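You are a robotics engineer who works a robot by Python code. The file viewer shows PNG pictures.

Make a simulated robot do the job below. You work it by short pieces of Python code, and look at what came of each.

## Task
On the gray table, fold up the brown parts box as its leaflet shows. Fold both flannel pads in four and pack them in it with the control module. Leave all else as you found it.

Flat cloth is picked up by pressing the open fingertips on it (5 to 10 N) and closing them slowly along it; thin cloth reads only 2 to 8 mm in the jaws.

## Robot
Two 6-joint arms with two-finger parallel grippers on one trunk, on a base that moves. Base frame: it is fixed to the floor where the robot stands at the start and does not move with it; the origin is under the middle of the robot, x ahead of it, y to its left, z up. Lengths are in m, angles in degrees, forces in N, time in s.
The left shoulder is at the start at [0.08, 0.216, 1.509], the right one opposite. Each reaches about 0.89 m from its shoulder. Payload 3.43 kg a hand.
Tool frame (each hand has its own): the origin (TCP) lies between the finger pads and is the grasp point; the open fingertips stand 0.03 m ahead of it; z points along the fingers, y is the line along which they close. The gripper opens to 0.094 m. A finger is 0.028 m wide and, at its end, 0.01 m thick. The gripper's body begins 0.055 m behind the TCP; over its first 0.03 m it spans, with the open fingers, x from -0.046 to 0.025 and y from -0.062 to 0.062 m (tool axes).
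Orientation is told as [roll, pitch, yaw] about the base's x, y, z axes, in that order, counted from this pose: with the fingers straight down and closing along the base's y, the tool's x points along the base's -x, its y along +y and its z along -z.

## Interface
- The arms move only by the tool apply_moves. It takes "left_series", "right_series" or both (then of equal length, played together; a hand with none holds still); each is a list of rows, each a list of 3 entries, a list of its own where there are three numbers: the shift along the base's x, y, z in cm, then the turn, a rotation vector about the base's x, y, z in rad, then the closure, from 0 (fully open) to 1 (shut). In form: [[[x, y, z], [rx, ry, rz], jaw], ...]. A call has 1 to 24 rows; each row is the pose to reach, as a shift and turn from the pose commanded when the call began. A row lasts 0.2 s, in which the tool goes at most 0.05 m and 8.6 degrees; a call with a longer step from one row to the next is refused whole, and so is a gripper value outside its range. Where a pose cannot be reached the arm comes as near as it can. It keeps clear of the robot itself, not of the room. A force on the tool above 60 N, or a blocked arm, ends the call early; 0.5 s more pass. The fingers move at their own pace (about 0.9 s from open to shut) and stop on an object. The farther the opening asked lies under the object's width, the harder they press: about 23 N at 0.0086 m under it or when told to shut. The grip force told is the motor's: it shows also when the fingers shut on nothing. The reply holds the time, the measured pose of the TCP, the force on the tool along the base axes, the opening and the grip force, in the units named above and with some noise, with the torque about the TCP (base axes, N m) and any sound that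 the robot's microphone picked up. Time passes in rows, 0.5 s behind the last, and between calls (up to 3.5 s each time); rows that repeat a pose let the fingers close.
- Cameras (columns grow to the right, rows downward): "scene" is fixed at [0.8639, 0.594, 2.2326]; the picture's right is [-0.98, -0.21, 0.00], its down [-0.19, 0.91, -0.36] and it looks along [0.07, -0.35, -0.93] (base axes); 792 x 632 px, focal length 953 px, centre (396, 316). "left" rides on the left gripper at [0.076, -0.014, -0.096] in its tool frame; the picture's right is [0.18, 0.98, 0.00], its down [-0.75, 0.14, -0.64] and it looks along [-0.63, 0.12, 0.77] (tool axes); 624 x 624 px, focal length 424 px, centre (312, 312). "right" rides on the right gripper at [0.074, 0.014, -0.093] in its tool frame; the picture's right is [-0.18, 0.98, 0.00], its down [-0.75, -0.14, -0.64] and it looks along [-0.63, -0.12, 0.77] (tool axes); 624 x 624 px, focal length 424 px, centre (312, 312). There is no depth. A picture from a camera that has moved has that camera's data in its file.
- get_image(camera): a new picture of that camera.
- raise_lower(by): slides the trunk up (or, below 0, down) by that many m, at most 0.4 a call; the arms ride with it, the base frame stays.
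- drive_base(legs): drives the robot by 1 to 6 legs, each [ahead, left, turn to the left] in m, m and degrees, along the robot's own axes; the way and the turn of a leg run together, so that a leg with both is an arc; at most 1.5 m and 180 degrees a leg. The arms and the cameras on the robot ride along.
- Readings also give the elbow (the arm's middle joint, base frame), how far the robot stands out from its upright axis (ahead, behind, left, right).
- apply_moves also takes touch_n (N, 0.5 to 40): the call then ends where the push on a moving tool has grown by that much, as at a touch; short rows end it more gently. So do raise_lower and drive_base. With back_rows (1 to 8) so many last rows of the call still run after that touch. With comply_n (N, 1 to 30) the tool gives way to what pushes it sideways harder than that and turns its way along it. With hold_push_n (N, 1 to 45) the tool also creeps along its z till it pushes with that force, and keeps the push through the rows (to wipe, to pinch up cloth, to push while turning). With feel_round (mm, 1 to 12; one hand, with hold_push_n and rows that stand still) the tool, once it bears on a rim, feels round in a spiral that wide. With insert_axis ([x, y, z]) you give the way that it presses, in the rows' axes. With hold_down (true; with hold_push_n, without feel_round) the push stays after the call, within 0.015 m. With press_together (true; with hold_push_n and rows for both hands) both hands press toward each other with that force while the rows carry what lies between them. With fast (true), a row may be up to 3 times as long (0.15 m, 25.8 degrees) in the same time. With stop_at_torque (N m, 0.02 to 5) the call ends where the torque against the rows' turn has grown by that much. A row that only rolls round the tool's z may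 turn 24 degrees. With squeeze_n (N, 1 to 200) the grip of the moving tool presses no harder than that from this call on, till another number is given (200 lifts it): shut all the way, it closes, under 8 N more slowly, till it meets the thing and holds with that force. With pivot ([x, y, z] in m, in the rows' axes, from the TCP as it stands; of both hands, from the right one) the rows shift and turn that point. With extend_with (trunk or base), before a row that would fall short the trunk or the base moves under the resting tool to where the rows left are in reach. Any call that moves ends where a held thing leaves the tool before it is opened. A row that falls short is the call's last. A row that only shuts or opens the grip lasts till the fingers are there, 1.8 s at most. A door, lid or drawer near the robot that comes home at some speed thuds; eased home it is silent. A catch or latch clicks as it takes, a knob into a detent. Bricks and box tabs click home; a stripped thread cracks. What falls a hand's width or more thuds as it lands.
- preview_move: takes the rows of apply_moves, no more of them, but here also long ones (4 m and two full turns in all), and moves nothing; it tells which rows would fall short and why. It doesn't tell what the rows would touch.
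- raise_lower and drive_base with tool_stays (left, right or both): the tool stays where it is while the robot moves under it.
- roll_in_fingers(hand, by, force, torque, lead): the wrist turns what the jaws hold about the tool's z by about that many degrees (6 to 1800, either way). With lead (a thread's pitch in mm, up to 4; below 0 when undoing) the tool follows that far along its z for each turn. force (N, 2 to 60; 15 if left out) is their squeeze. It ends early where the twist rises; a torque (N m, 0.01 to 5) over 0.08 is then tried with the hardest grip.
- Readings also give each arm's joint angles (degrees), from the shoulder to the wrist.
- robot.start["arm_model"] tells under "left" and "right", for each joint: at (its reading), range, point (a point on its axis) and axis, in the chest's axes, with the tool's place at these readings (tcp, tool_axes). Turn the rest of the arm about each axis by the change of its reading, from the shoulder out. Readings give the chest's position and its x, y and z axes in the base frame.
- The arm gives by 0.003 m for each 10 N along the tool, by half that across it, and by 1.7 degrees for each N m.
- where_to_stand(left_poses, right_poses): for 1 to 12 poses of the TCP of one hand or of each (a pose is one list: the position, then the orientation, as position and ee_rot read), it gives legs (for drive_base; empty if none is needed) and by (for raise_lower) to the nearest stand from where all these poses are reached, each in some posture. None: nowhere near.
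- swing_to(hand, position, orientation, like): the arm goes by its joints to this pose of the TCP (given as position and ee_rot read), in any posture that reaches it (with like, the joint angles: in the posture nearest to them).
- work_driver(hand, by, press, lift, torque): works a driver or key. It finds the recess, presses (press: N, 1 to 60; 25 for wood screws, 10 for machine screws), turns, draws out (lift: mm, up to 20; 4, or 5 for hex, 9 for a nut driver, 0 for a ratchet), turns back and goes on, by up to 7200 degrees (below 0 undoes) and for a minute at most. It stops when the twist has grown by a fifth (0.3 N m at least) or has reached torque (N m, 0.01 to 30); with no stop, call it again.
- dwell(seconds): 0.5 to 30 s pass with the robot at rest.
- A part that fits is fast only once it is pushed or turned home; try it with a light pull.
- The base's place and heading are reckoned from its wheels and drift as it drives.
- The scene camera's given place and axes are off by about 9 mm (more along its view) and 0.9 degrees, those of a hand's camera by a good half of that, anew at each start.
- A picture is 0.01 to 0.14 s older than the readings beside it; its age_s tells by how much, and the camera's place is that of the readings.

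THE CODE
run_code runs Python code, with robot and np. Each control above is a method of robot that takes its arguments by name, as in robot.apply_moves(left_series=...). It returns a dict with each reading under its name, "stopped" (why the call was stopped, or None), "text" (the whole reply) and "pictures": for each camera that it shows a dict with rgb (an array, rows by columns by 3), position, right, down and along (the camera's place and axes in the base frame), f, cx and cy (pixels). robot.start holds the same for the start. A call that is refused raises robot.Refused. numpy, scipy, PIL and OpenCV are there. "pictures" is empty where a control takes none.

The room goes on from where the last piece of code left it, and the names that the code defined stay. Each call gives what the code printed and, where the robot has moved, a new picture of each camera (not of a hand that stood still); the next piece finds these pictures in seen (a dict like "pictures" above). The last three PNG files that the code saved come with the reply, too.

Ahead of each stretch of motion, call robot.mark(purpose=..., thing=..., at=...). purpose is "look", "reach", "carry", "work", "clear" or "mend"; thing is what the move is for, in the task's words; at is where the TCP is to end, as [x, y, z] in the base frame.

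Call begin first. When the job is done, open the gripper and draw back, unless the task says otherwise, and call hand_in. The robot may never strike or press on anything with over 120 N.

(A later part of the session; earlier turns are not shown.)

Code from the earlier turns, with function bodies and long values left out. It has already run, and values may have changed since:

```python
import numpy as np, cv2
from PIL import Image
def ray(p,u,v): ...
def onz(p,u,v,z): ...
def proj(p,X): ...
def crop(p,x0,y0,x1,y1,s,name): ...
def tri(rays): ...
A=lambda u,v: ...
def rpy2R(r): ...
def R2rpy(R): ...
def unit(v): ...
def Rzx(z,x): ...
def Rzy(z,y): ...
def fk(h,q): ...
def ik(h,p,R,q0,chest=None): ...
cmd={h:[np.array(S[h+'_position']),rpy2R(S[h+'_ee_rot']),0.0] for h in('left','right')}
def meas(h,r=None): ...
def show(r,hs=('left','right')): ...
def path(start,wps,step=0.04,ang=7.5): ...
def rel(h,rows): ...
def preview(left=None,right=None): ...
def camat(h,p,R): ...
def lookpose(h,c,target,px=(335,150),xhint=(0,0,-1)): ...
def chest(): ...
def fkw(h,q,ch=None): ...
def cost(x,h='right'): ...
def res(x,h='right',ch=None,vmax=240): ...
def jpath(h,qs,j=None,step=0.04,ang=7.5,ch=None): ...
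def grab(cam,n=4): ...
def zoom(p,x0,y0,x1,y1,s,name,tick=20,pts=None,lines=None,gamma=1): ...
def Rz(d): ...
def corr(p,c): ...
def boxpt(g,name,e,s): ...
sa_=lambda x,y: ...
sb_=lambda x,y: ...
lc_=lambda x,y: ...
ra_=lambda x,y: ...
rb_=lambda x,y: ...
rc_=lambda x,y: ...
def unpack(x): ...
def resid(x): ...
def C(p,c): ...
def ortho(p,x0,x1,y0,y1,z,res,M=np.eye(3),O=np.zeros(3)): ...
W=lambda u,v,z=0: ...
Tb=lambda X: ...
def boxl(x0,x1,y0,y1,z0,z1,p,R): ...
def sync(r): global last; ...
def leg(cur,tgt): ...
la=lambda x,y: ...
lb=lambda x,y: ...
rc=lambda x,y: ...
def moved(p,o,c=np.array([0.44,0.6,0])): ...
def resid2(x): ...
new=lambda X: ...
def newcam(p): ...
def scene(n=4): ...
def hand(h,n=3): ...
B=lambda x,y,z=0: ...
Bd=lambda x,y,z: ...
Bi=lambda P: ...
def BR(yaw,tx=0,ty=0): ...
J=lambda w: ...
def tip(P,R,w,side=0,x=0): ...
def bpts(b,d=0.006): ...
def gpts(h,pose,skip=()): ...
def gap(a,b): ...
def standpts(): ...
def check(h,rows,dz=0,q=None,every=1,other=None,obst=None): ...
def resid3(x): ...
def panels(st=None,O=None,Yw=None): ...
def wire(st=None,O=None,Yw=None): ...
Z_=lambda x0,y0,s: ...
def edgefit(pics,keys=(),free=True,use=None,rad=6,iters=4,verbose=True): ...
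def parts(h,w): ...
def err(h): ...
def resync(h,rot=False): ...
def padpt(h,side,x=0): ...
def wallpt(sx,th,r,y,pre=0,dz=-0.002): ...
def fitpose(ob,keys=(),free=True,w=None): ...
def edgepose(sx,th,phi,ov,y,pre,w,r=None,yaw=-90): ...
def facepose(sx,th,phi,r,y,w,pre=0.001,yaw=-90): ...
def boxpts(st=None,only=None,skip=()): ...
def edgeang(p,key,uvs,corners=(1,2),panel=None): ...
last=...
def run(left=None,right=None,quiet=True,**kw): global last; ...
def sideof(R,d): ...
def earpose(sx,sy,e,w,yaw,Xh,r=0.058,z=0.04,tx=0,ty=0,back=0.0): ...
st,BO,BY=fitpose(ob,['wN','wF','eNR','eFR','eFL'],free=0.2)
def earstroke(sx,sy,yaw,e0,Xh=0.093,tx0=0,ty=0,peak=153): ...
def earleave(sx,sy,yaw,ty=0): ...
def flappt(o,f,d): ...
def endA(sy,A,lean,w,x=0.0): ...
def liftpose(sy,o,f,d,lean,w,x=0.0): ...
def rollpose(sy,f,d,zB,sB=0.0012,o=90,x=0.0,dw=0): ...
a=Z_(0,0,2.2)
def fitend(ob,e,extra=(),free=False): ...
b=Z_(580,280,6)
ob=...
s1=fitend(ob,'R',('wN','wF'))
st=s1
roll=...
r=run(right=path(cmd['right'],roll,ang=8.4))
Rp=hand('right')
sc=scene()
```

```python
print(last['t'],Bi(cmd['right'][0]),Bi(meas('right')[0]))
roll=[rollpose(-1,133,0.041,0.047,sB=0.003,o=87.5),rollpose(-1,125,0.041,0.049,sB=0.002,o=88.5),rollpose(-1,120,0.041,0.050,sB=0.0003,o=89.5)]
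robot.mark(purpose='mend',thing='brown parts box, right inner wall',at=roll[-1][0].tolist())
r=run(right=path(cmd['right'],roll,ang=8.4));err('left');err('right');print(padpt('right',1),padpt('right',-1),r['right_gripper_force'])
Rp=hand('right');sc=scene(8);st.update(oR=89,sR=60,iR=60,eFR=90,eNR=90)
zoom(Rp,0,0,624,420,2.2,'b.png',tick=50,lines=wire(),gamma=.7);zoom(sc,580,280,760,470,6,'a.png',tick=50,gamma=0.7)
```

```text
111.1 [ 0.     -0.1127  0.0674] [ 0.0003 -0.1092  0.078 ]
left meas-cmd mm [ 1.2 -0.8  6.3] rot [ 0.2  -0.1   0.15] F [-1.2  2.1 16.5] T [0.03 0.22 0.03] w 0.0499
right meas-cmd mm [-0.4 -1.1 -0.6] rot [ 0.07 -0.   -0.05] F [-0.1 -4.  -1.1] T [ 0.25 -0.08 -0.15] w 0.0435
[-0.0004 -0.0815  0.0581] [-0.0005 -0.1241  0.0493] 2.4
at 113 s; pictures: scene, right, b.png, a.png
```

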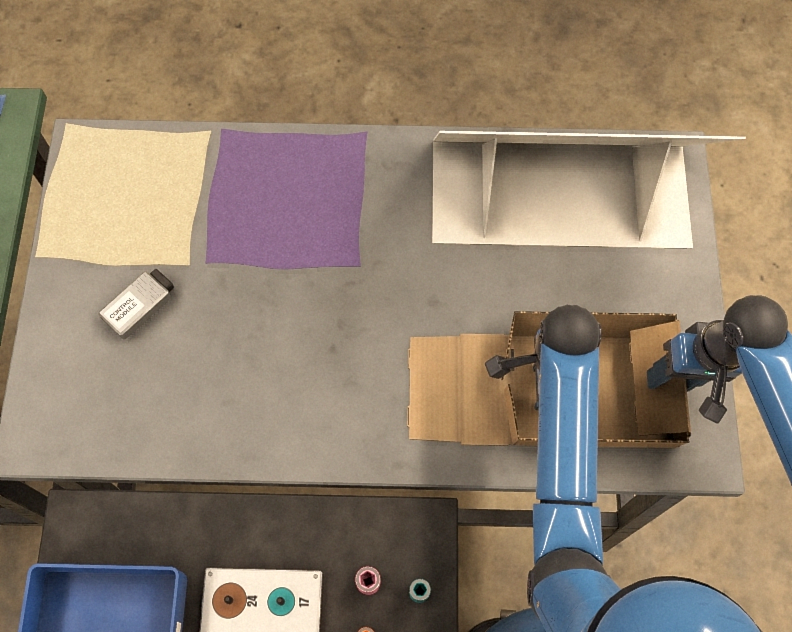

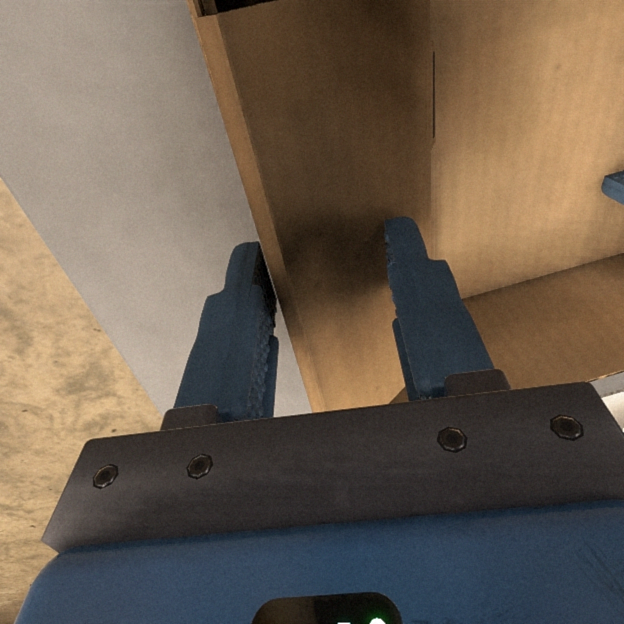

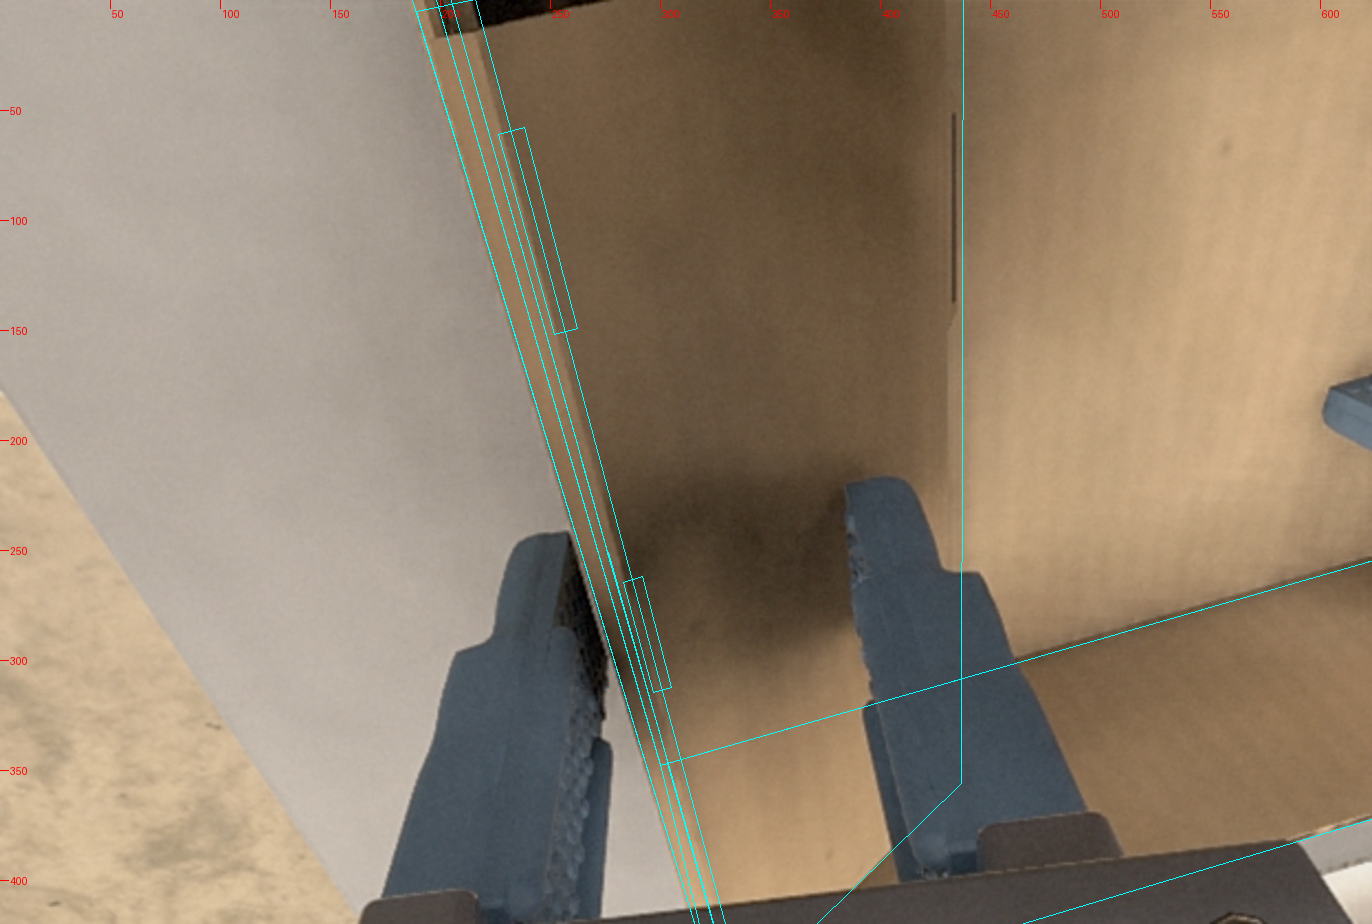

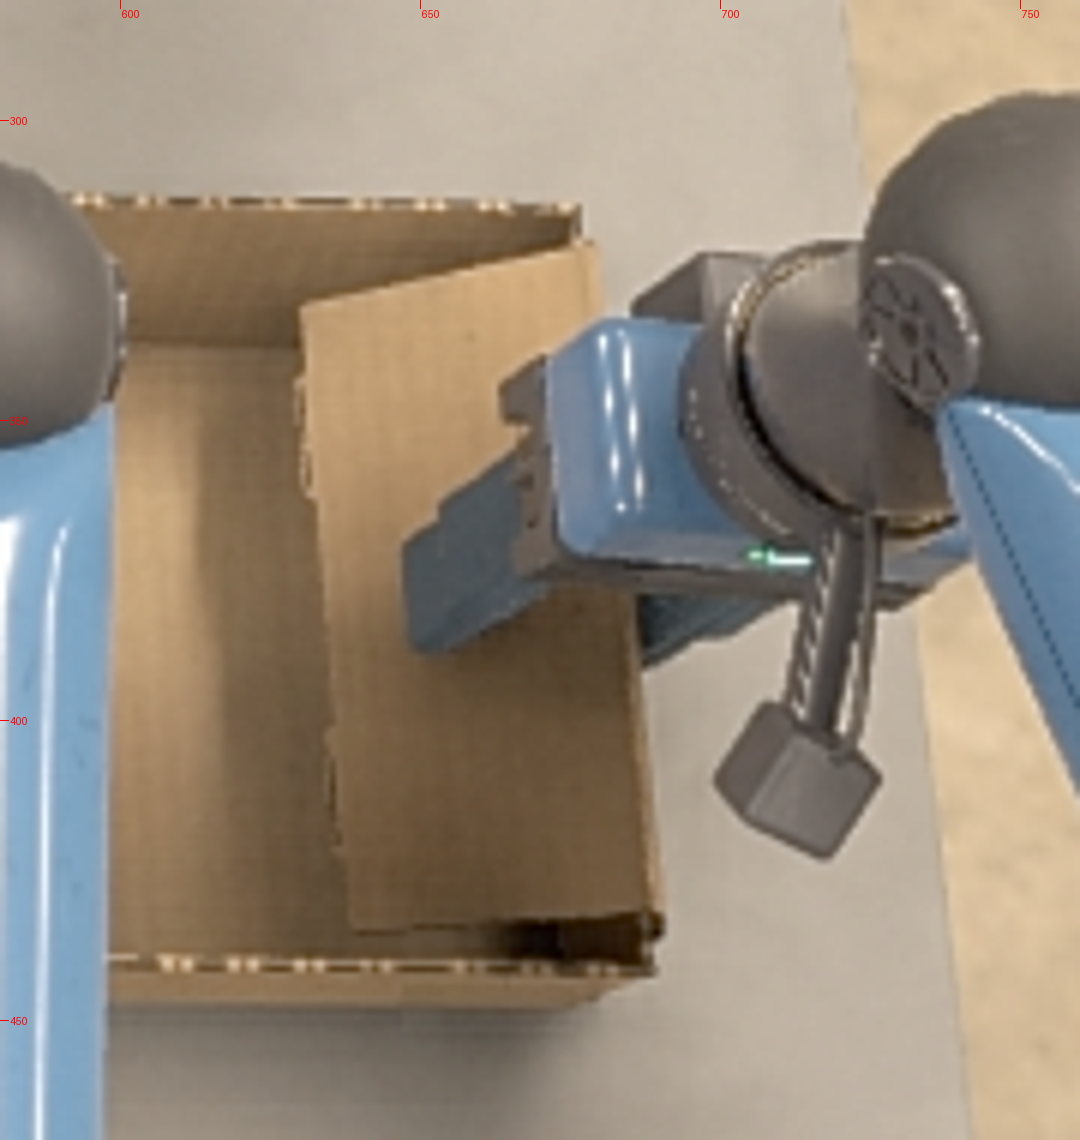

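```python
roll=[rollpose(-1,f,0.0415,zB,sB=sB,o=o) for f,zB,sB,o in((121,.050,-.0025,91.5),(128,.047,-.003,92),(135,.044,-.003,92),(142,.0415,-.003,92))]
robot.mark(purpose='work',thing='brown parts box, right inner wall',at=roll[-1][0].tolist())
r=run(right=path(cmd['right'],roll,ang=8.4));err('left');err('right');print(padpt('right',1),padpt('right',-1),r['right_gripper_force'],0.094*(1-roll[-1][2]))
Rp=hand('right');sc=scene(8);st.update(oR=90,sR=71,iR=71)
zoom(Rp,0,0,624,420,2.2,'b.png',tick=50,lines=wire(),gamma=.7);zoom(sc,580,280,760,470,6,'a.png',tick=50,gamma=0.7)
```

```text
left meas-cmd mm [ 1.2 -0.7  6.3] rot [ 0.3  -0.2   0.15] F [ 1.9  3.6 15.6] T [-0.03  0.25  0.03] w 0.0502
right meas-cmd mm [ 0.1 -3.3  5.1] rot [-0.27 -0.2  -0.25] F [ -1.  -11.7  12. ] T [0.18 0.01 0.05] w 0.033
[ 0.0003 -0.0906  0.0485] [ 0.0001 -0.1236  0.0466] 7.0 0.031191661294010846
at 114 s; pictures: scene, right, b.png, a.png
```

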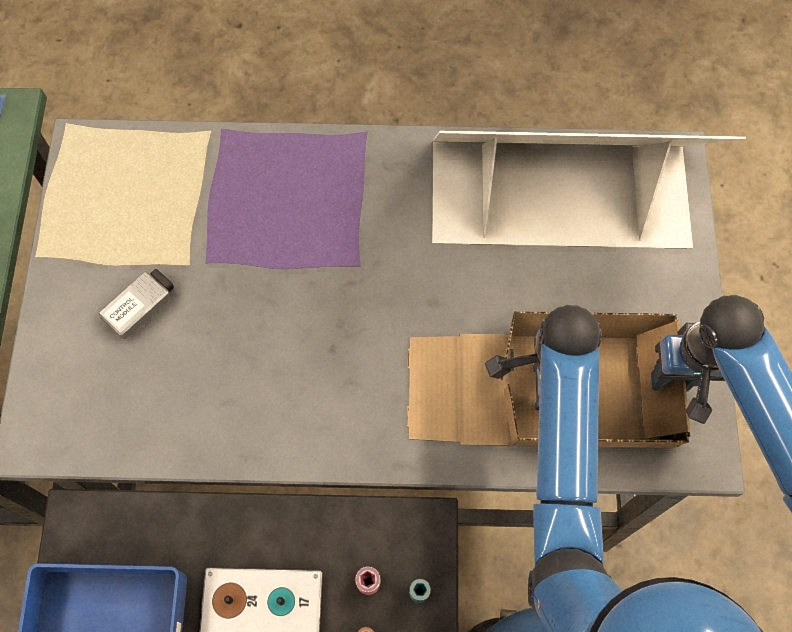

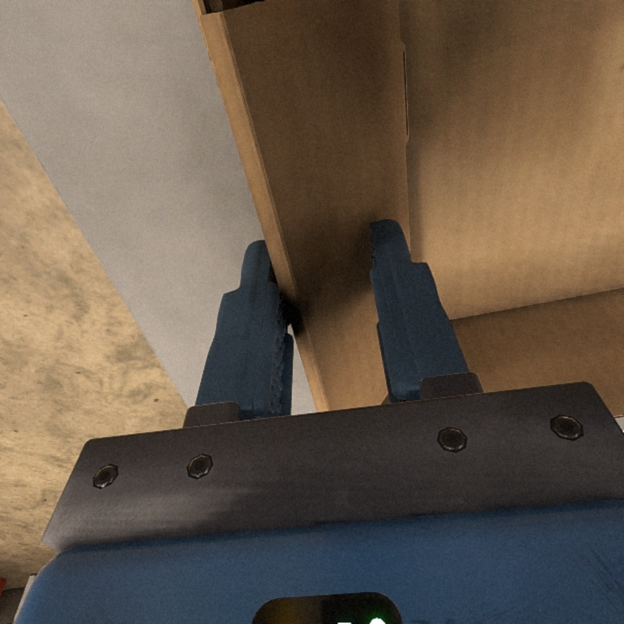

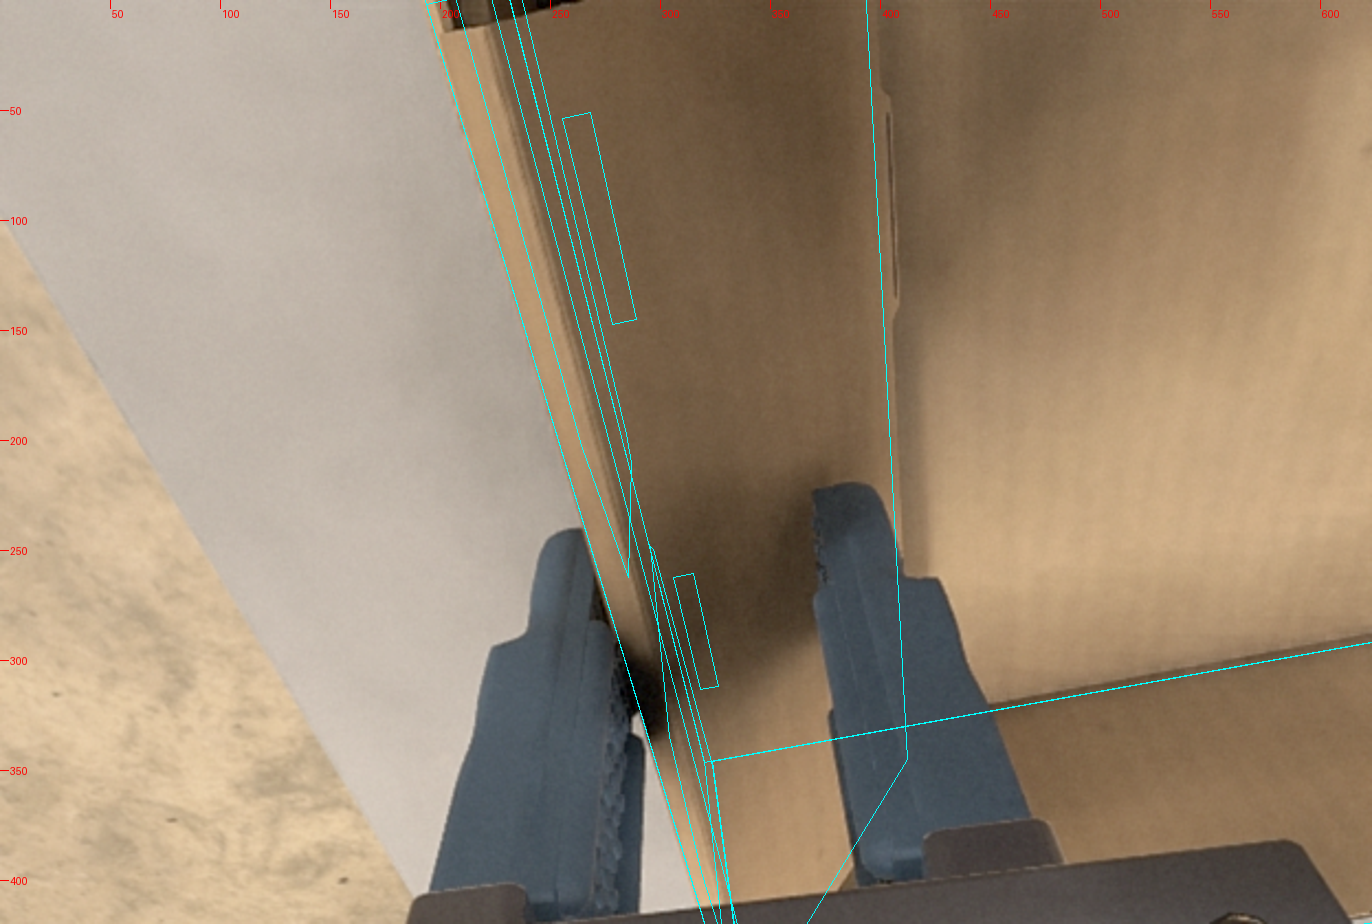

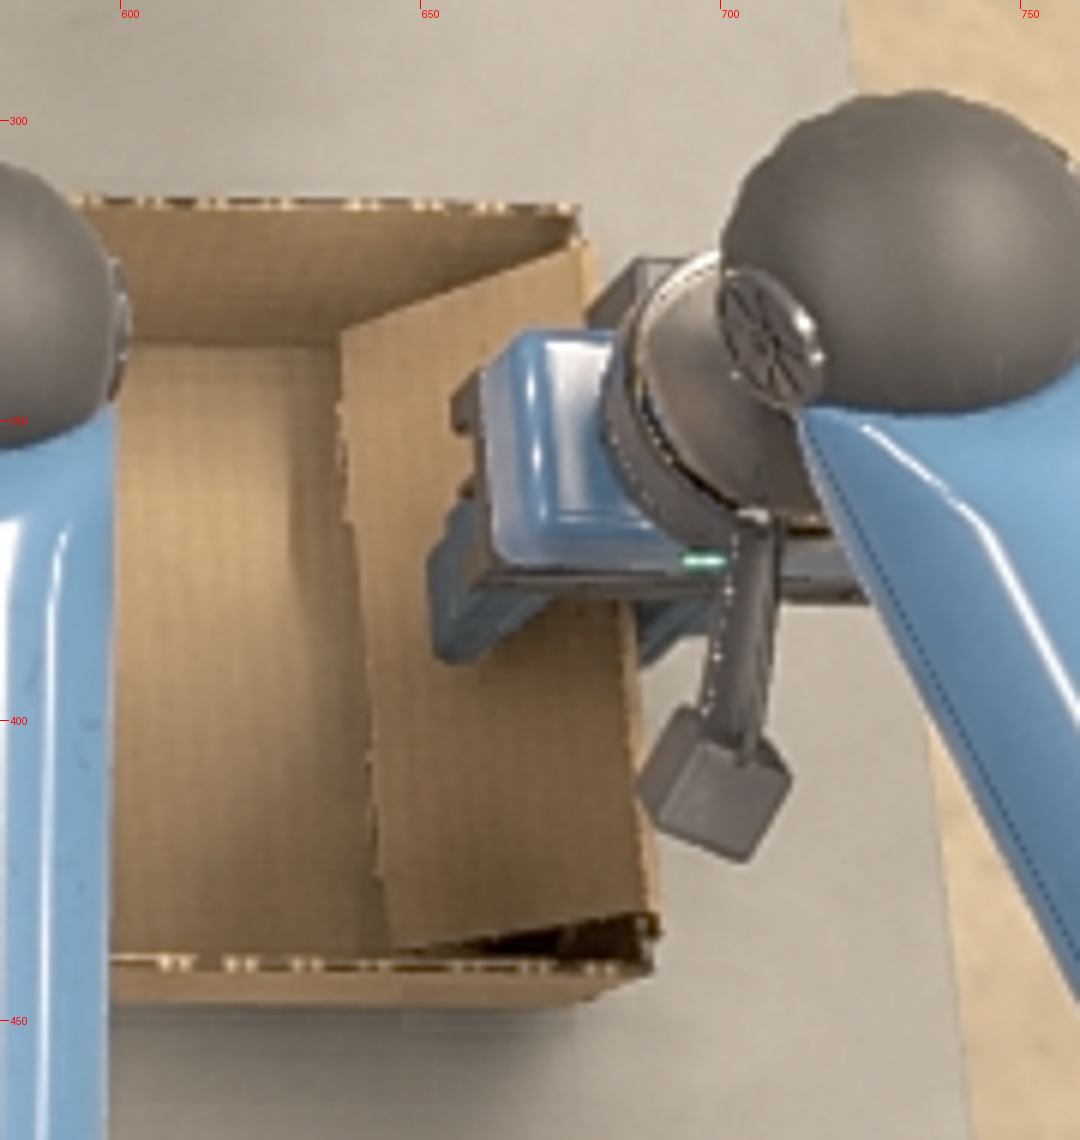

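```python
roll=[rollpose(-1,f,0.0415,zB,sB=sB,o=o) for f,zB,sB,o in((149,.0395,-.0025,91.5),(156,.0375,-.002,91.5),(163,.036,-.002,91.5))]
r=run(right=path(cmd['right'],roll,ang=8.4));err('left');err('right');print(padpt('right',1),padpt('right',-1),r['right_gripper_force'],0.094*(1-roll[-1][2]))
Rp=hand('right');sc=scene(8);st.update(oR=90,sR=80,iR=80)
zoom(Rp,0,0,624,420,2.2,'b.png',tick=50,lines=wire(),gamma=.7);zoom(sc,580,280,760,470,6,'a.png',tick=50,gamma=0.7)
```

```text
left meas-cmd mm [ 0.7 -0.6  6.4] rot [ 0.3  -0.3   0.15] F [ 5.2  2.  13.6] T [-0.02  0.25  0.06] w 0.0494
right meas-cmd mm [ 0.   0.2 10.6] rot [ 0.95 -0.2  -0.15] F [-5.8 -6.7 24.5] T [ 0.5  -0.11  0.  ] w 0.0294
[ 0.0002 -0.0955  0.0461] [ 0.0001 -0.1249  0.0465] 20.8 0.018621244141319864
at 115 s; pictures: scene, right, b.png, a.png
```

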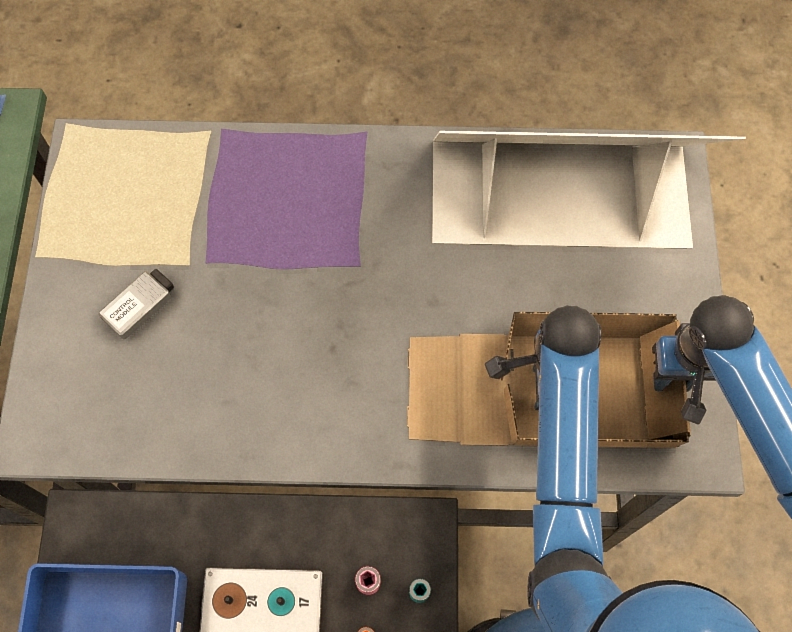

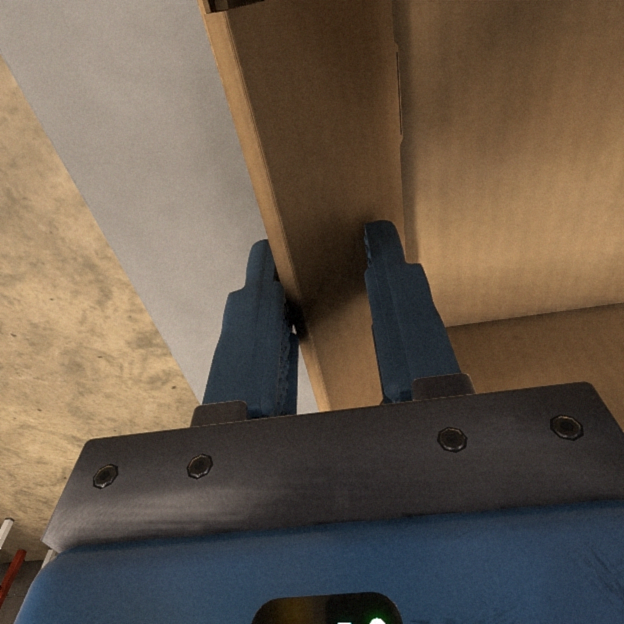

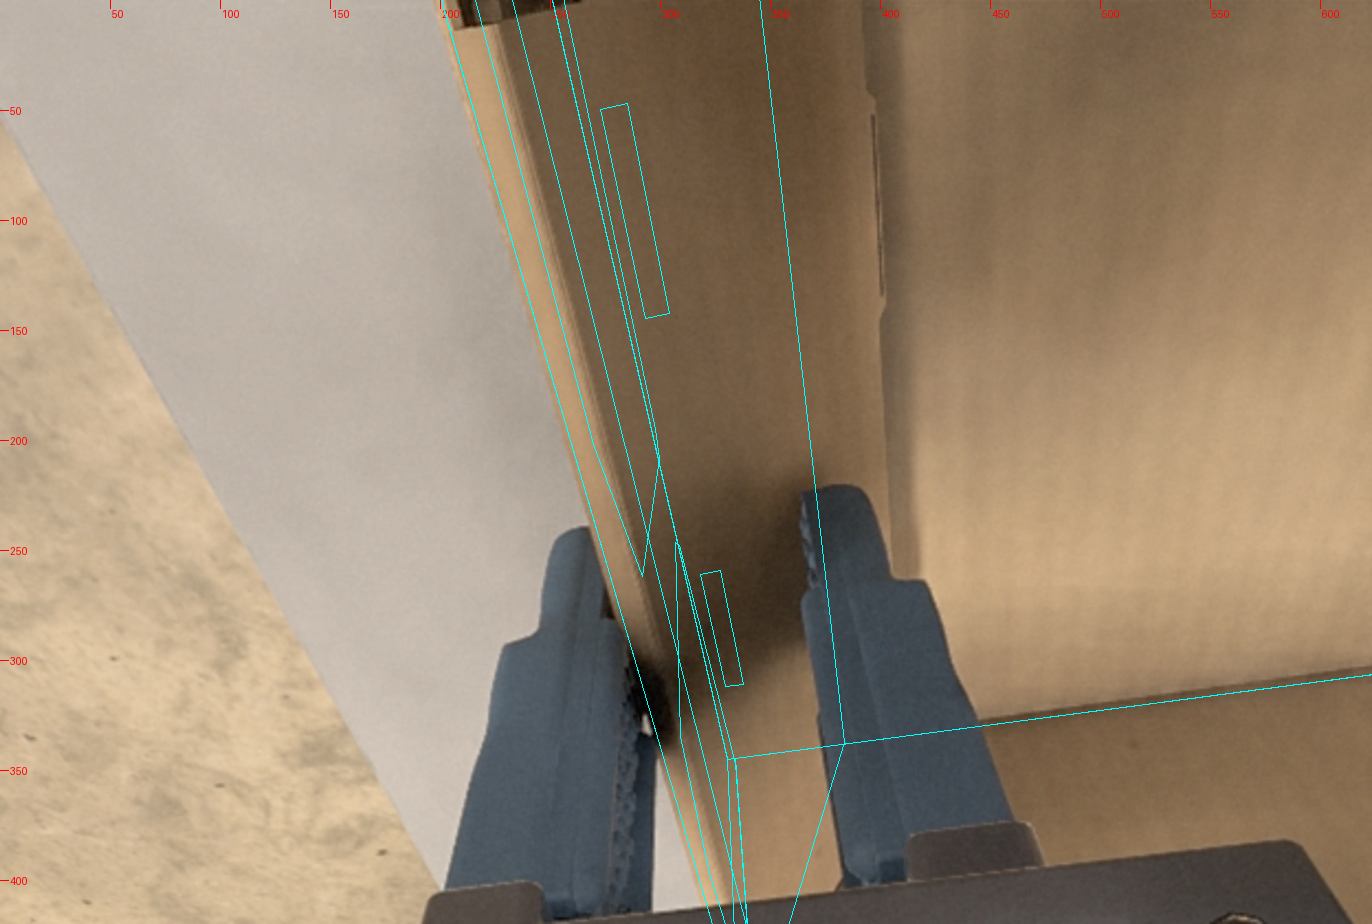

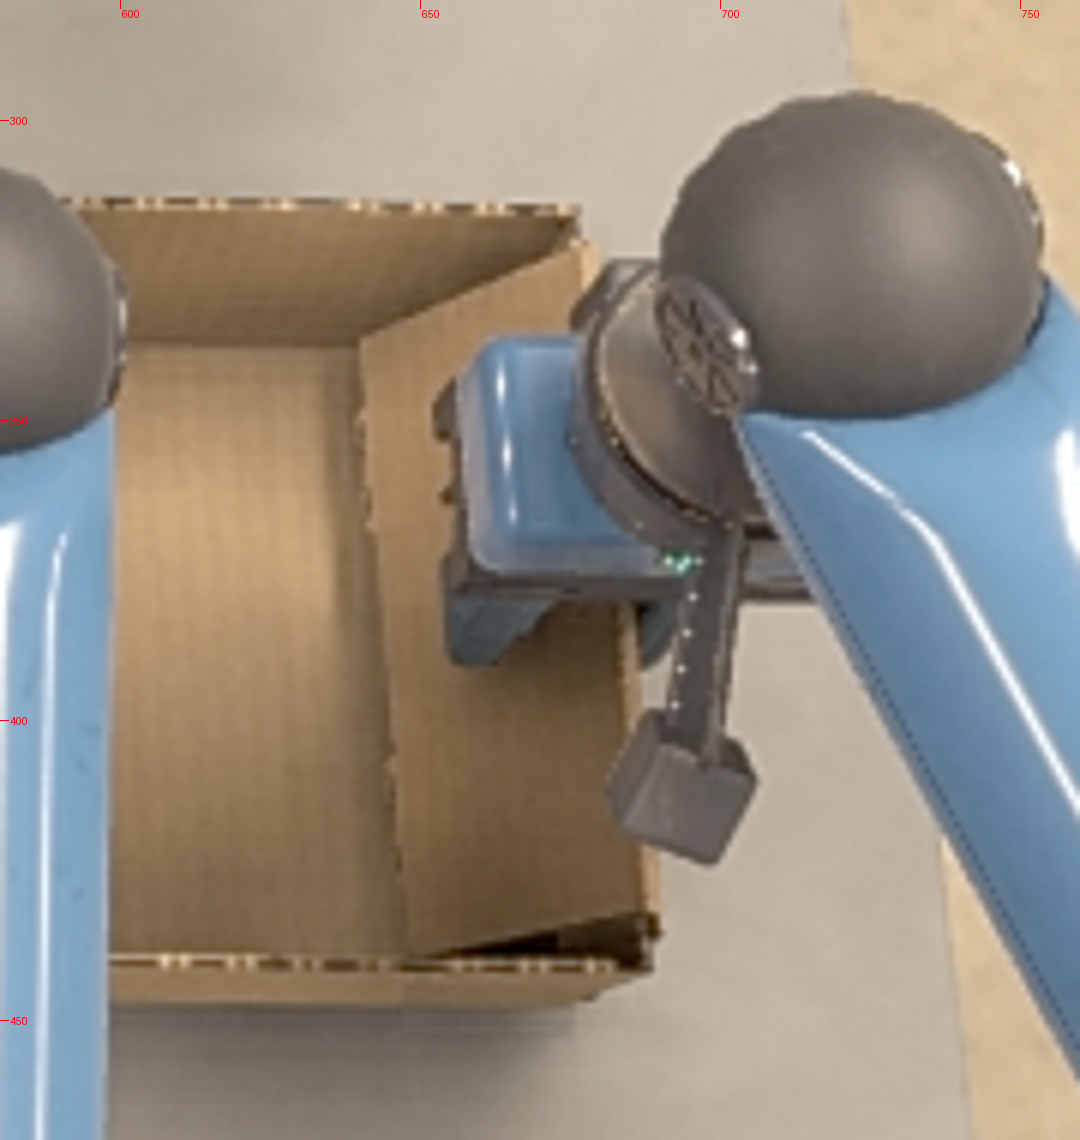

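```python
p,R,j=cmd['left'];wl=0.066
lrows=path(cmd['left'],[tip(B(0,0.07,0.03),BR(-90),0.054)+(1,),tip(B(0,0.076,0.068),BR(-90,-1),0.06)+(1,),tip(B(0,0.095,0.089),BR(-90,-2),wl)+(1,),tip(B(0,0.127,0.088),BR(-90,-1),wl)+(1,)])
check('left',lrows,obst=boxpts(dict(st,wN=86,wF=82,eFL=82)));preview(lrows)
robot.mark(purpose='reach',thing='brown parts box, left ears',at=lrows[-1][0].tolist())
r=run(lrows);err('left');err('right')
Lp=hand('left');sc=scene();st.update(wN=86,wF=82.5,eNL=86,eFL=83,oR=89,sR=71,iR=71)
zoom(Lp,0,0,624,420,2.2,'b.png',tick=50,lines=wire(),gamma=.8)
```

```text
0 [0.   0.07 0.06] q[  -1.   11.   93.    0. -105.  -87.] e0.000 stand0.228 box(0.028, 'f+', 'floor')
1 [-0.0005  0.076   0.098 ] q[  -0.   12.  100.    0. -110.  -88.] e0.000 stand0.233 box(0.034, 'f-', 'eNL')
2 [-0.001  0.095  0.119] q[   3.   12.  103.    0. -113.  -91.] e0.000 stand0.231 box(0.022, 'f-', 'eNL')
3 [-0.0005  0.127   0.118 ] q[   7.   13.  102.    0. -114.  -95.] e0.000 stand0.226 box(0.015, 'f+', 'eFL')
every row is in reach
left meas-cmd mm [-0.1 -0.3  1. ] rot [0.4  0.   0.05] F [0.3 0.2 0.6] T [-0.08 -0.21 -0.22] w 0.0663
right meas-cmd mm [ 0.9 -1.1 10.4] rot [ 0.05 -0.1  -0.15] F [-4.2 -7.7 23.6] T [ 0.   -0.17  0.04] w 0.0234
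at 117 s; pictures: scene, right, left, b.png
```

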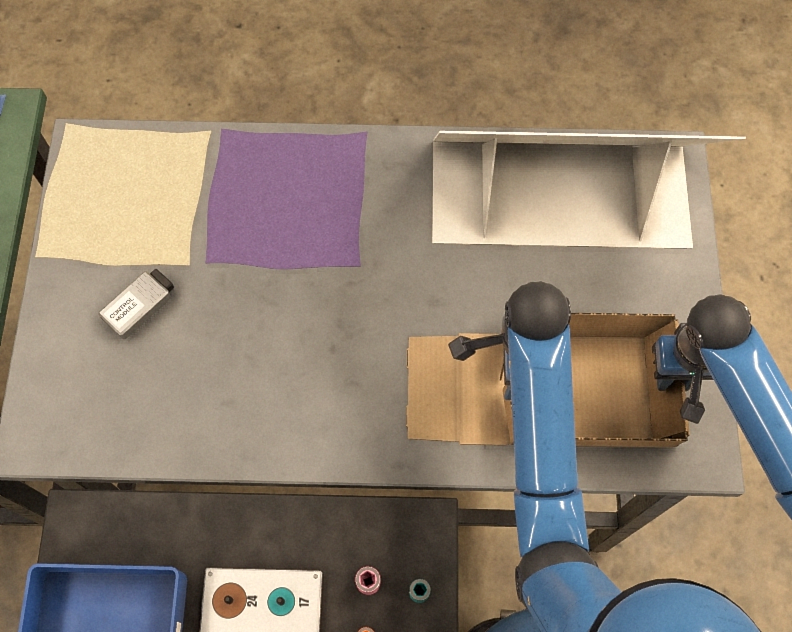

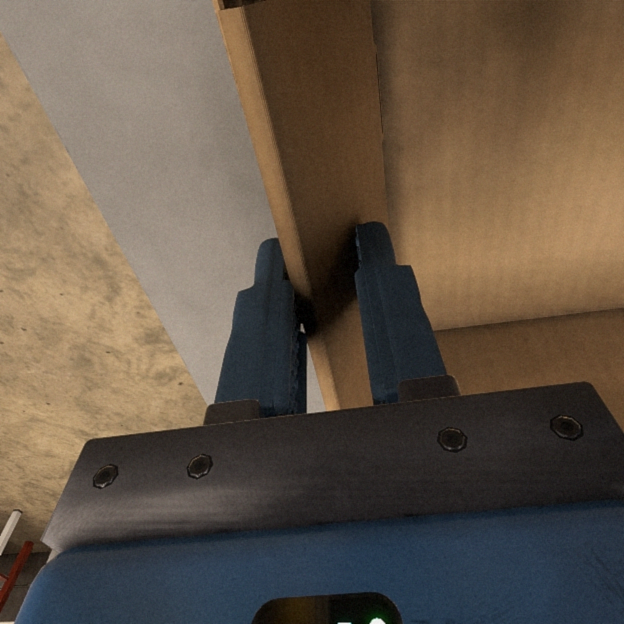

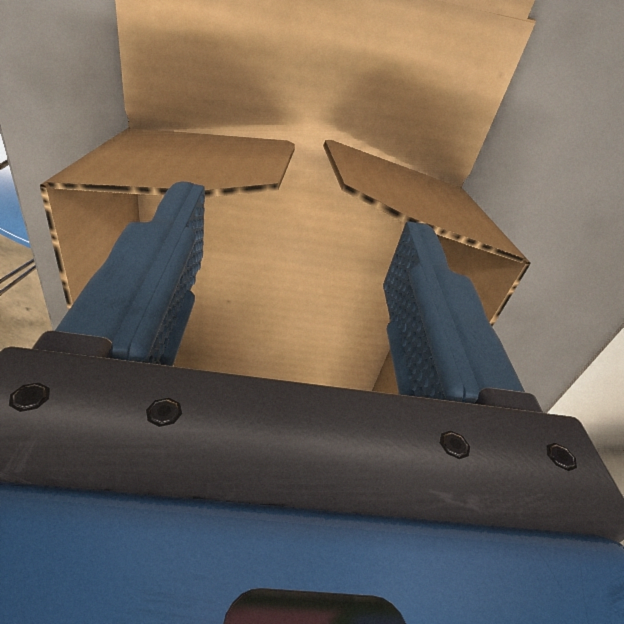

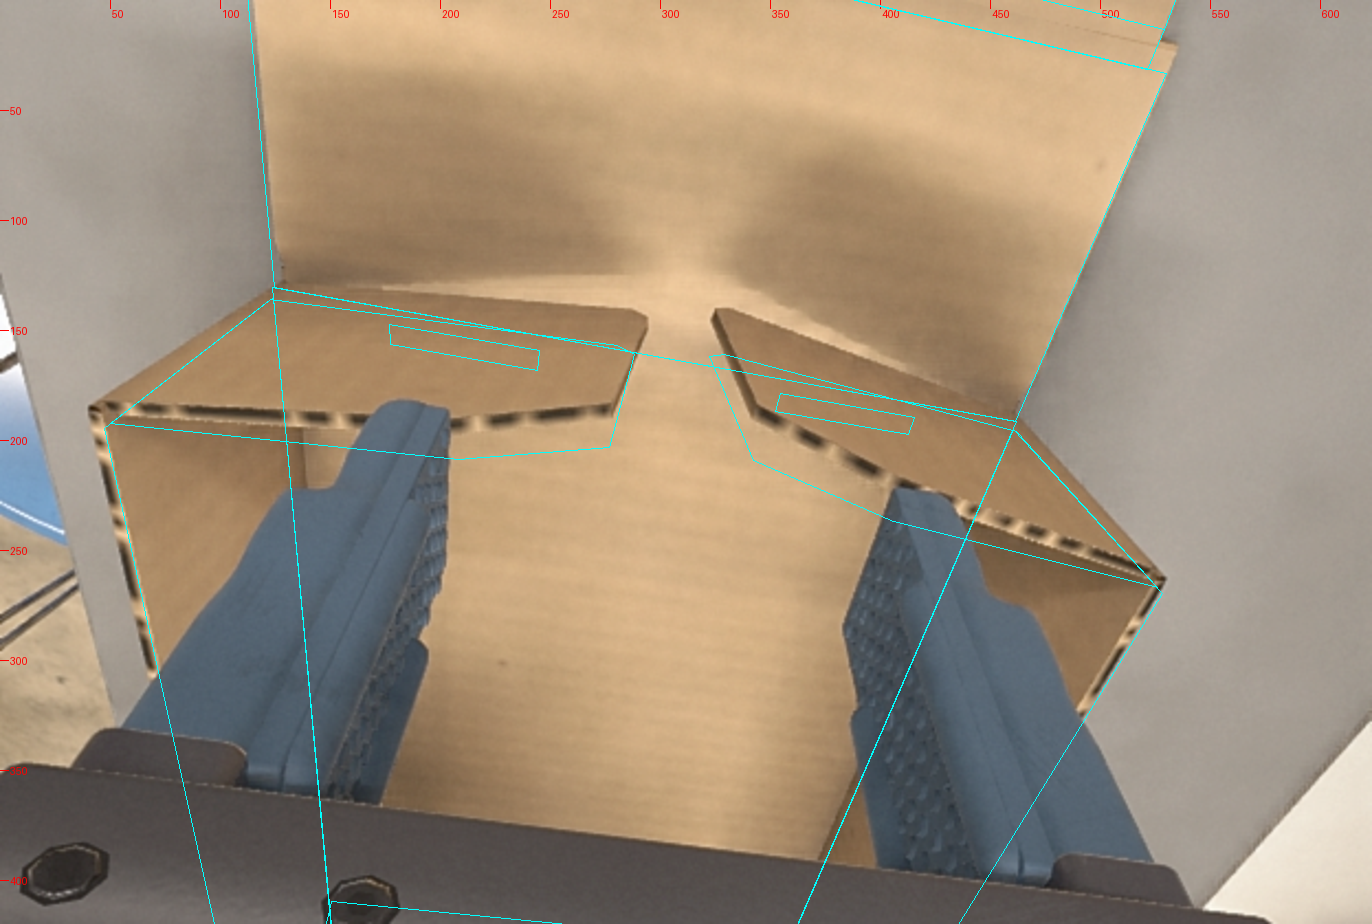

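```python
resync('left',True)
lrows=path(cmd['left'],[tip(B(0,0.133,0.077),BR(-90),wl)+(1,),tip(B(0,0.133,0.070),BR(-90),0.062)+(2,),tip(B(0,0.133,0.0605),BR(-90),0.056)+(3,)])
robot.mark(purpose='work',thing='brown parts box, hold the long walls upright by the left ears',at=lrows[-1][0].tolist())
r=run(lrows);err('left');err('right');print(padpt('left',1),padpt('left',-1),padpt('right',1),padpt('right',-1),r['right_gripper_force'])
Rp=hand('right');sc=scene(8)
zoom(sc,480,280,760,470,5,'a.png',tick=50,gamma=0.7)
```

```text
left meas-cmd mm [ 0.3 -0.1 10.1] rot [ 0.1  -0.8   0.05] F [-1.9  1.  25.4] T [-0.11  0.01  0.06] w 0.0535
right meas-cmd mm [ 0.9 -2.4 10.3] rot [-0.05 -0.2  -0.25] F [ 0.1 -8.1 21.1] T [-0.07 -0.09  0.01] w 0.021
[0.0274 0.133  0.071 ] [-0.0261  0.133   0.0702] [ 0.001  -0.1028  0.0457] [ 0.0009 -0.1238  0.0463] 7.3
at 119 s; pictures: scene, left, a.png
```

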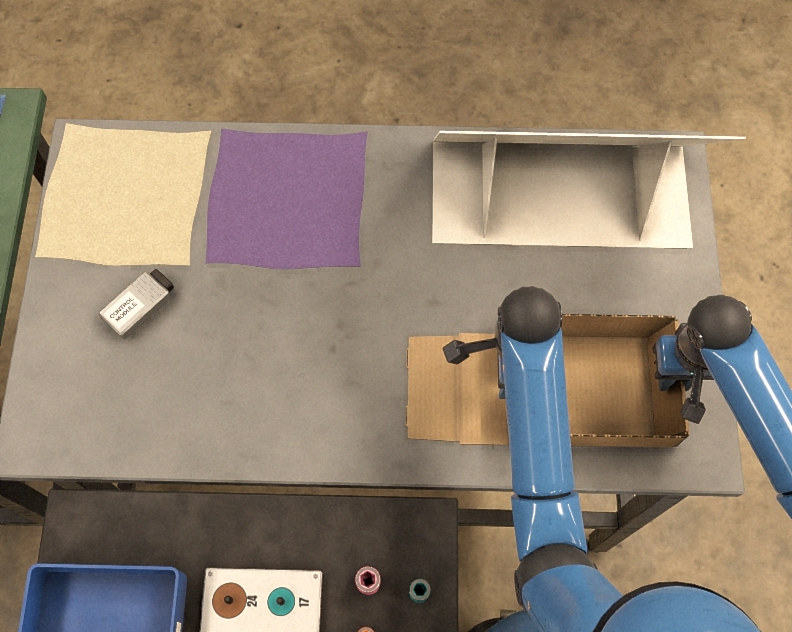

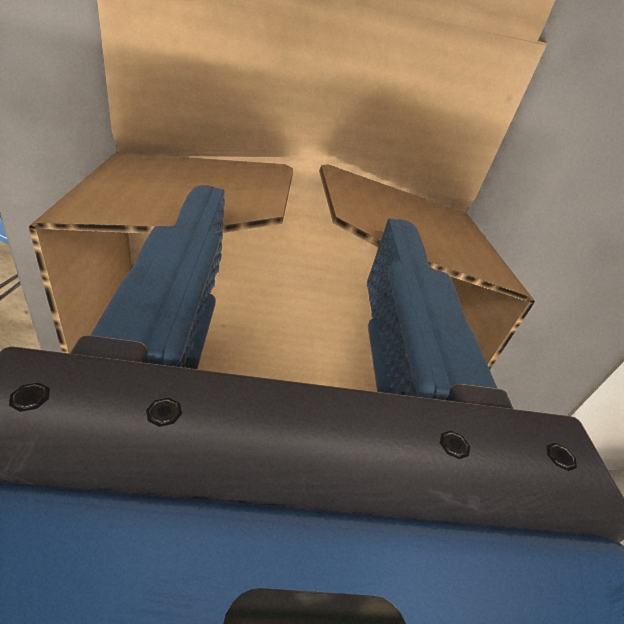

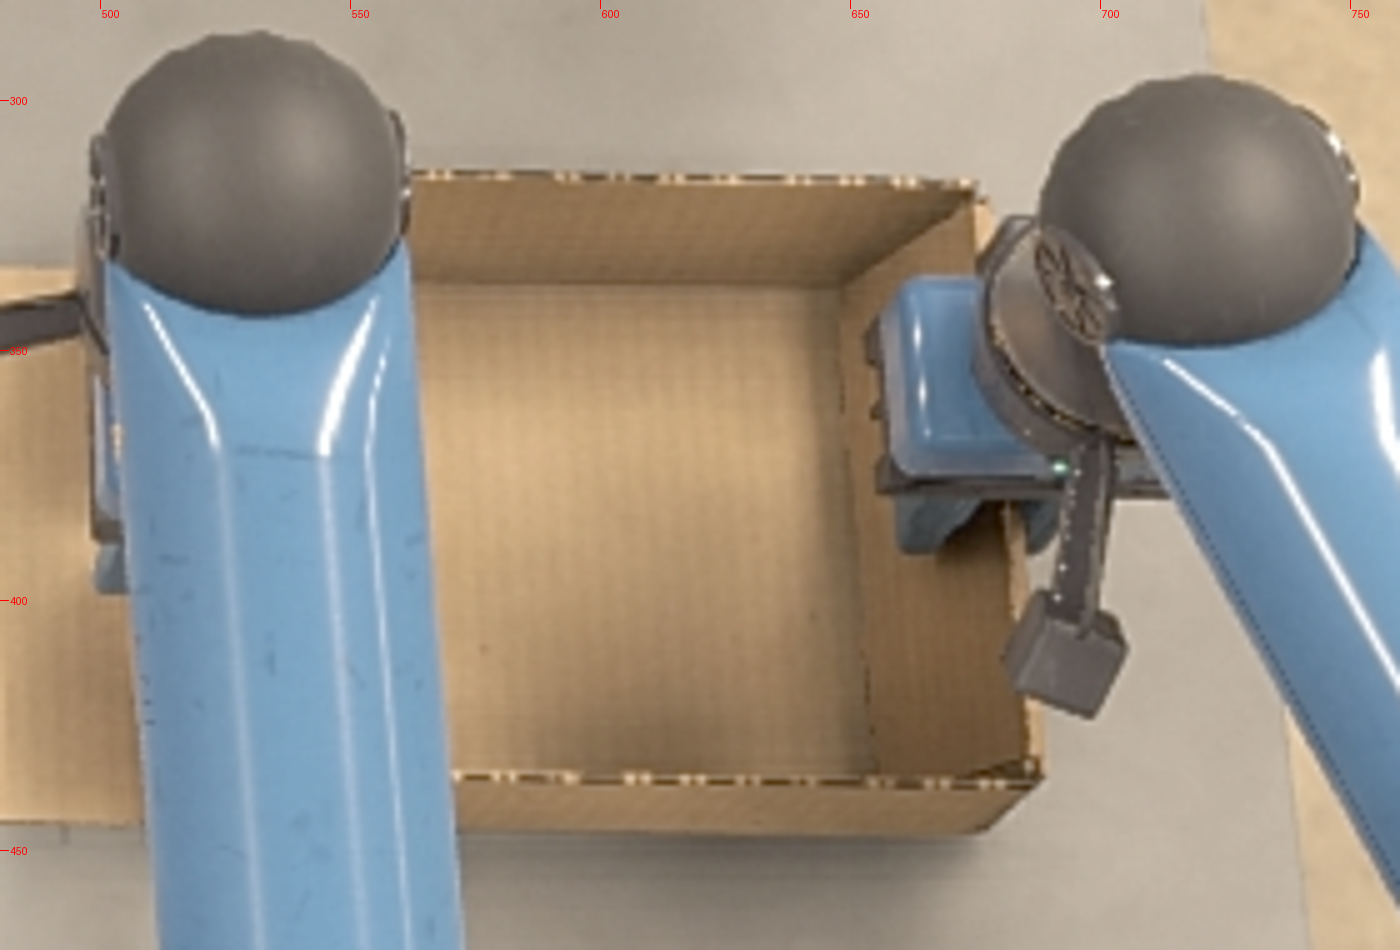

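```python
import inspect, time
ps=scene(4);pl=hand('left');pr=hand('right')
Image.fromarray(ps['rgb']).save('s.png');Image.fromarray(pl['rgb']).save('l.png');Image.fromarray(pr['rgb']).save('r.png')
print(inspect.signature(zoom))
```

```text
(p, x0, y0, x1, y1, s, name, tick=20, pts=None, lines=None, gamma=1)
at 119 s; pictures: s.png, l.png, r.png
```

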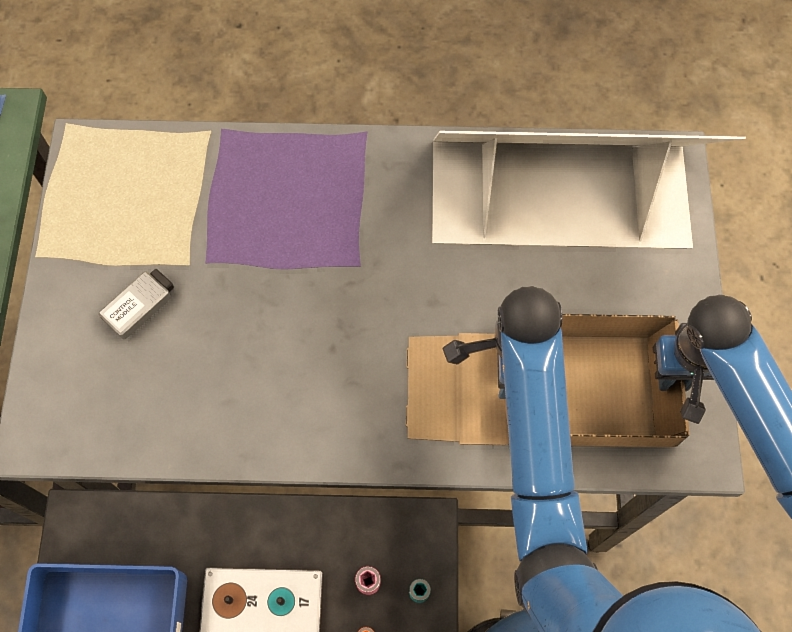

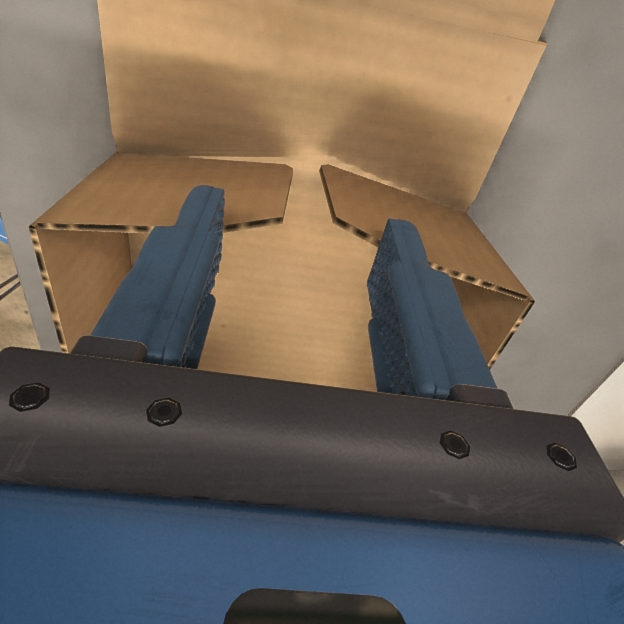

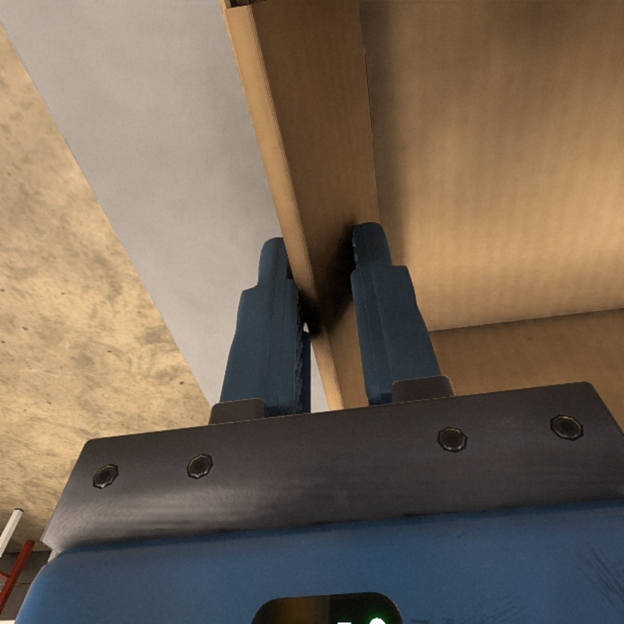

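```python
err('left');err('right')
print(Bi(cmd['right'][0]),cmd['right'][2],Bi(cmd['left'][0]))
R=BR(0)
def rp(sy,Yout,w,z,x=0,lean=0):
    "outer pad edge at |Y|=Yout"
    R=BR(0,0,sy*lean);return tip(B(x,sy*Yout,z),R,w,sideof(BR(0),(0,sy,0)))
rows=[rp(-1,0.1207,0.015,0.037),rp(-1,0.1212,0.011,0.037),rp(-1,0.1218,0.007,0.037),rp(-1,0.1222,0.005,0.037),rp(-1,0.1222,0.005,0.037)]
for r_ in rows: print(Bi(r_[0]),r_[2])
```

```text
left meas-cmd mm [ 0.3 -0.1 10.1] rot [ 0.1  -0.8   0.05] F [-1.9  1.  25.4] T [-0.11  0.01  0.06] w 0.0535
right meas-cmd mm [ 0.9 -2.4 10.3] rot [-0.05 -0.2  -0.25] F [ 0.1 -8.1 21.1] T [-0.07 -0.09  0.01] w 0.021
[ 0.     -0.1101  0.0657] 0.8019016580710653 [-0.      0.133   0.0905]
[ 0.     -0.1132  0.067 ] 0.8404255319148937
[-0.     -0.1157  0.067 ] 0.8829787234042553
[-0.     -0.1183  0.067 ] 0.925531914893617
[ 0.     -0.1197  0.067 ] 0.9468085106382979
[ 0.     -0.1197  0.067 ] 0.9468085106382979
at 119 s; pictures: none, as the robot has not moved
```

```python
robot.mark(purpose='work',thing='brown parts box: right inner wall into its slots',at=rows[-1][0].tolist())
r=run(right=rows)
err('left');err('right');print(padpt('right',1),padpt('right',-1),r['right_grip_force'] if 'right_grip_force' in r else r.keys())
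print(r['text'])
```

```text
left meas-cmd mm [0.5 2.3 9.7] rot [-0.2  -0.6   0.25] F [-2.5  1.1 26.2] T [-0.05  0.07  0.12] w 0.0536
right meas-cmd mm [-1.1  2.6  1.9] rot [ 0.6  -0.3  -0.05] F [-1.3  4.2  3.6] T [ 0.32 -0.08 -0.02] w 0.0128
[-0.0009 -0.1104  0.039 ] [-0.0009 -0.1232  0.0388] dict_keys(['stopped', 'text', 't', 'left_position', 'left_ee_rot', 'left_force', 'left_ft_torque', 'left_width', 'left_gripper_force', 'left_joint angles', 'left_elbow', 'right_position', 'right_ee_rot', 'right_force', 'right_ft_torque', 'right_width', 'right_gripper_force', 'right_joint angles', 'right_elbow', "right joints allow a turn about the tool's z of", 'trunk travel left (down, up)', 'robot x, y, heading', 'stands out', 'chest position', 'chest axes', 'pictures'])
t: 119.9
left_position: [0.8075, 0.1647, 0.9514]
left_ee_rot: [0.6, -0.2, -166.9]
left_force: [0.5, 2.7, 26.2]
left_ft_torque: [0.06, 0.06, 0.12]
left_width: 0.0536
left_gripper_force: 0.0
left_joint angles: [8.0, 12.4, 0.0, 99.2, 0.3, -111.1, -96.0]
left_elbow: [0.707, 0.456, 1.073]
right_position: [0.5611, 0.1101, 0.9201]
right_ee_rot: [0.6, -0.3, -77.2]
right_force: [3.8, 2.2, 3.6]
right_ft_torque: [-0.01, -0.33, -0.02]
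right_width: 0.0128
right_gripper_force: 19.4
right_joint angles: [-28.9, 21.6, 0.0, 80.2, 0.5, -101.3, 27.3]
right_elbow: [0.355, 0.352, 1.096]
right joints allow a turn about the tool's z of: [140.0, -200.0]
trunk travel left (down, up): [-0.75, 0.09]
robot x, y, heading: [0.4425, 0.5983, -78.8]
stands out: [0.56, 0.36, 0.38, 0.35]
chest position: [0.442, 0.604, 1.4188]
chest axes: [[0.1936, -0.9811, 0.0031], [0.9811, 0.1936, 0.0004], [-0.001, 0.003, 1.0]]
at 120 s; pictures: scene, right
```

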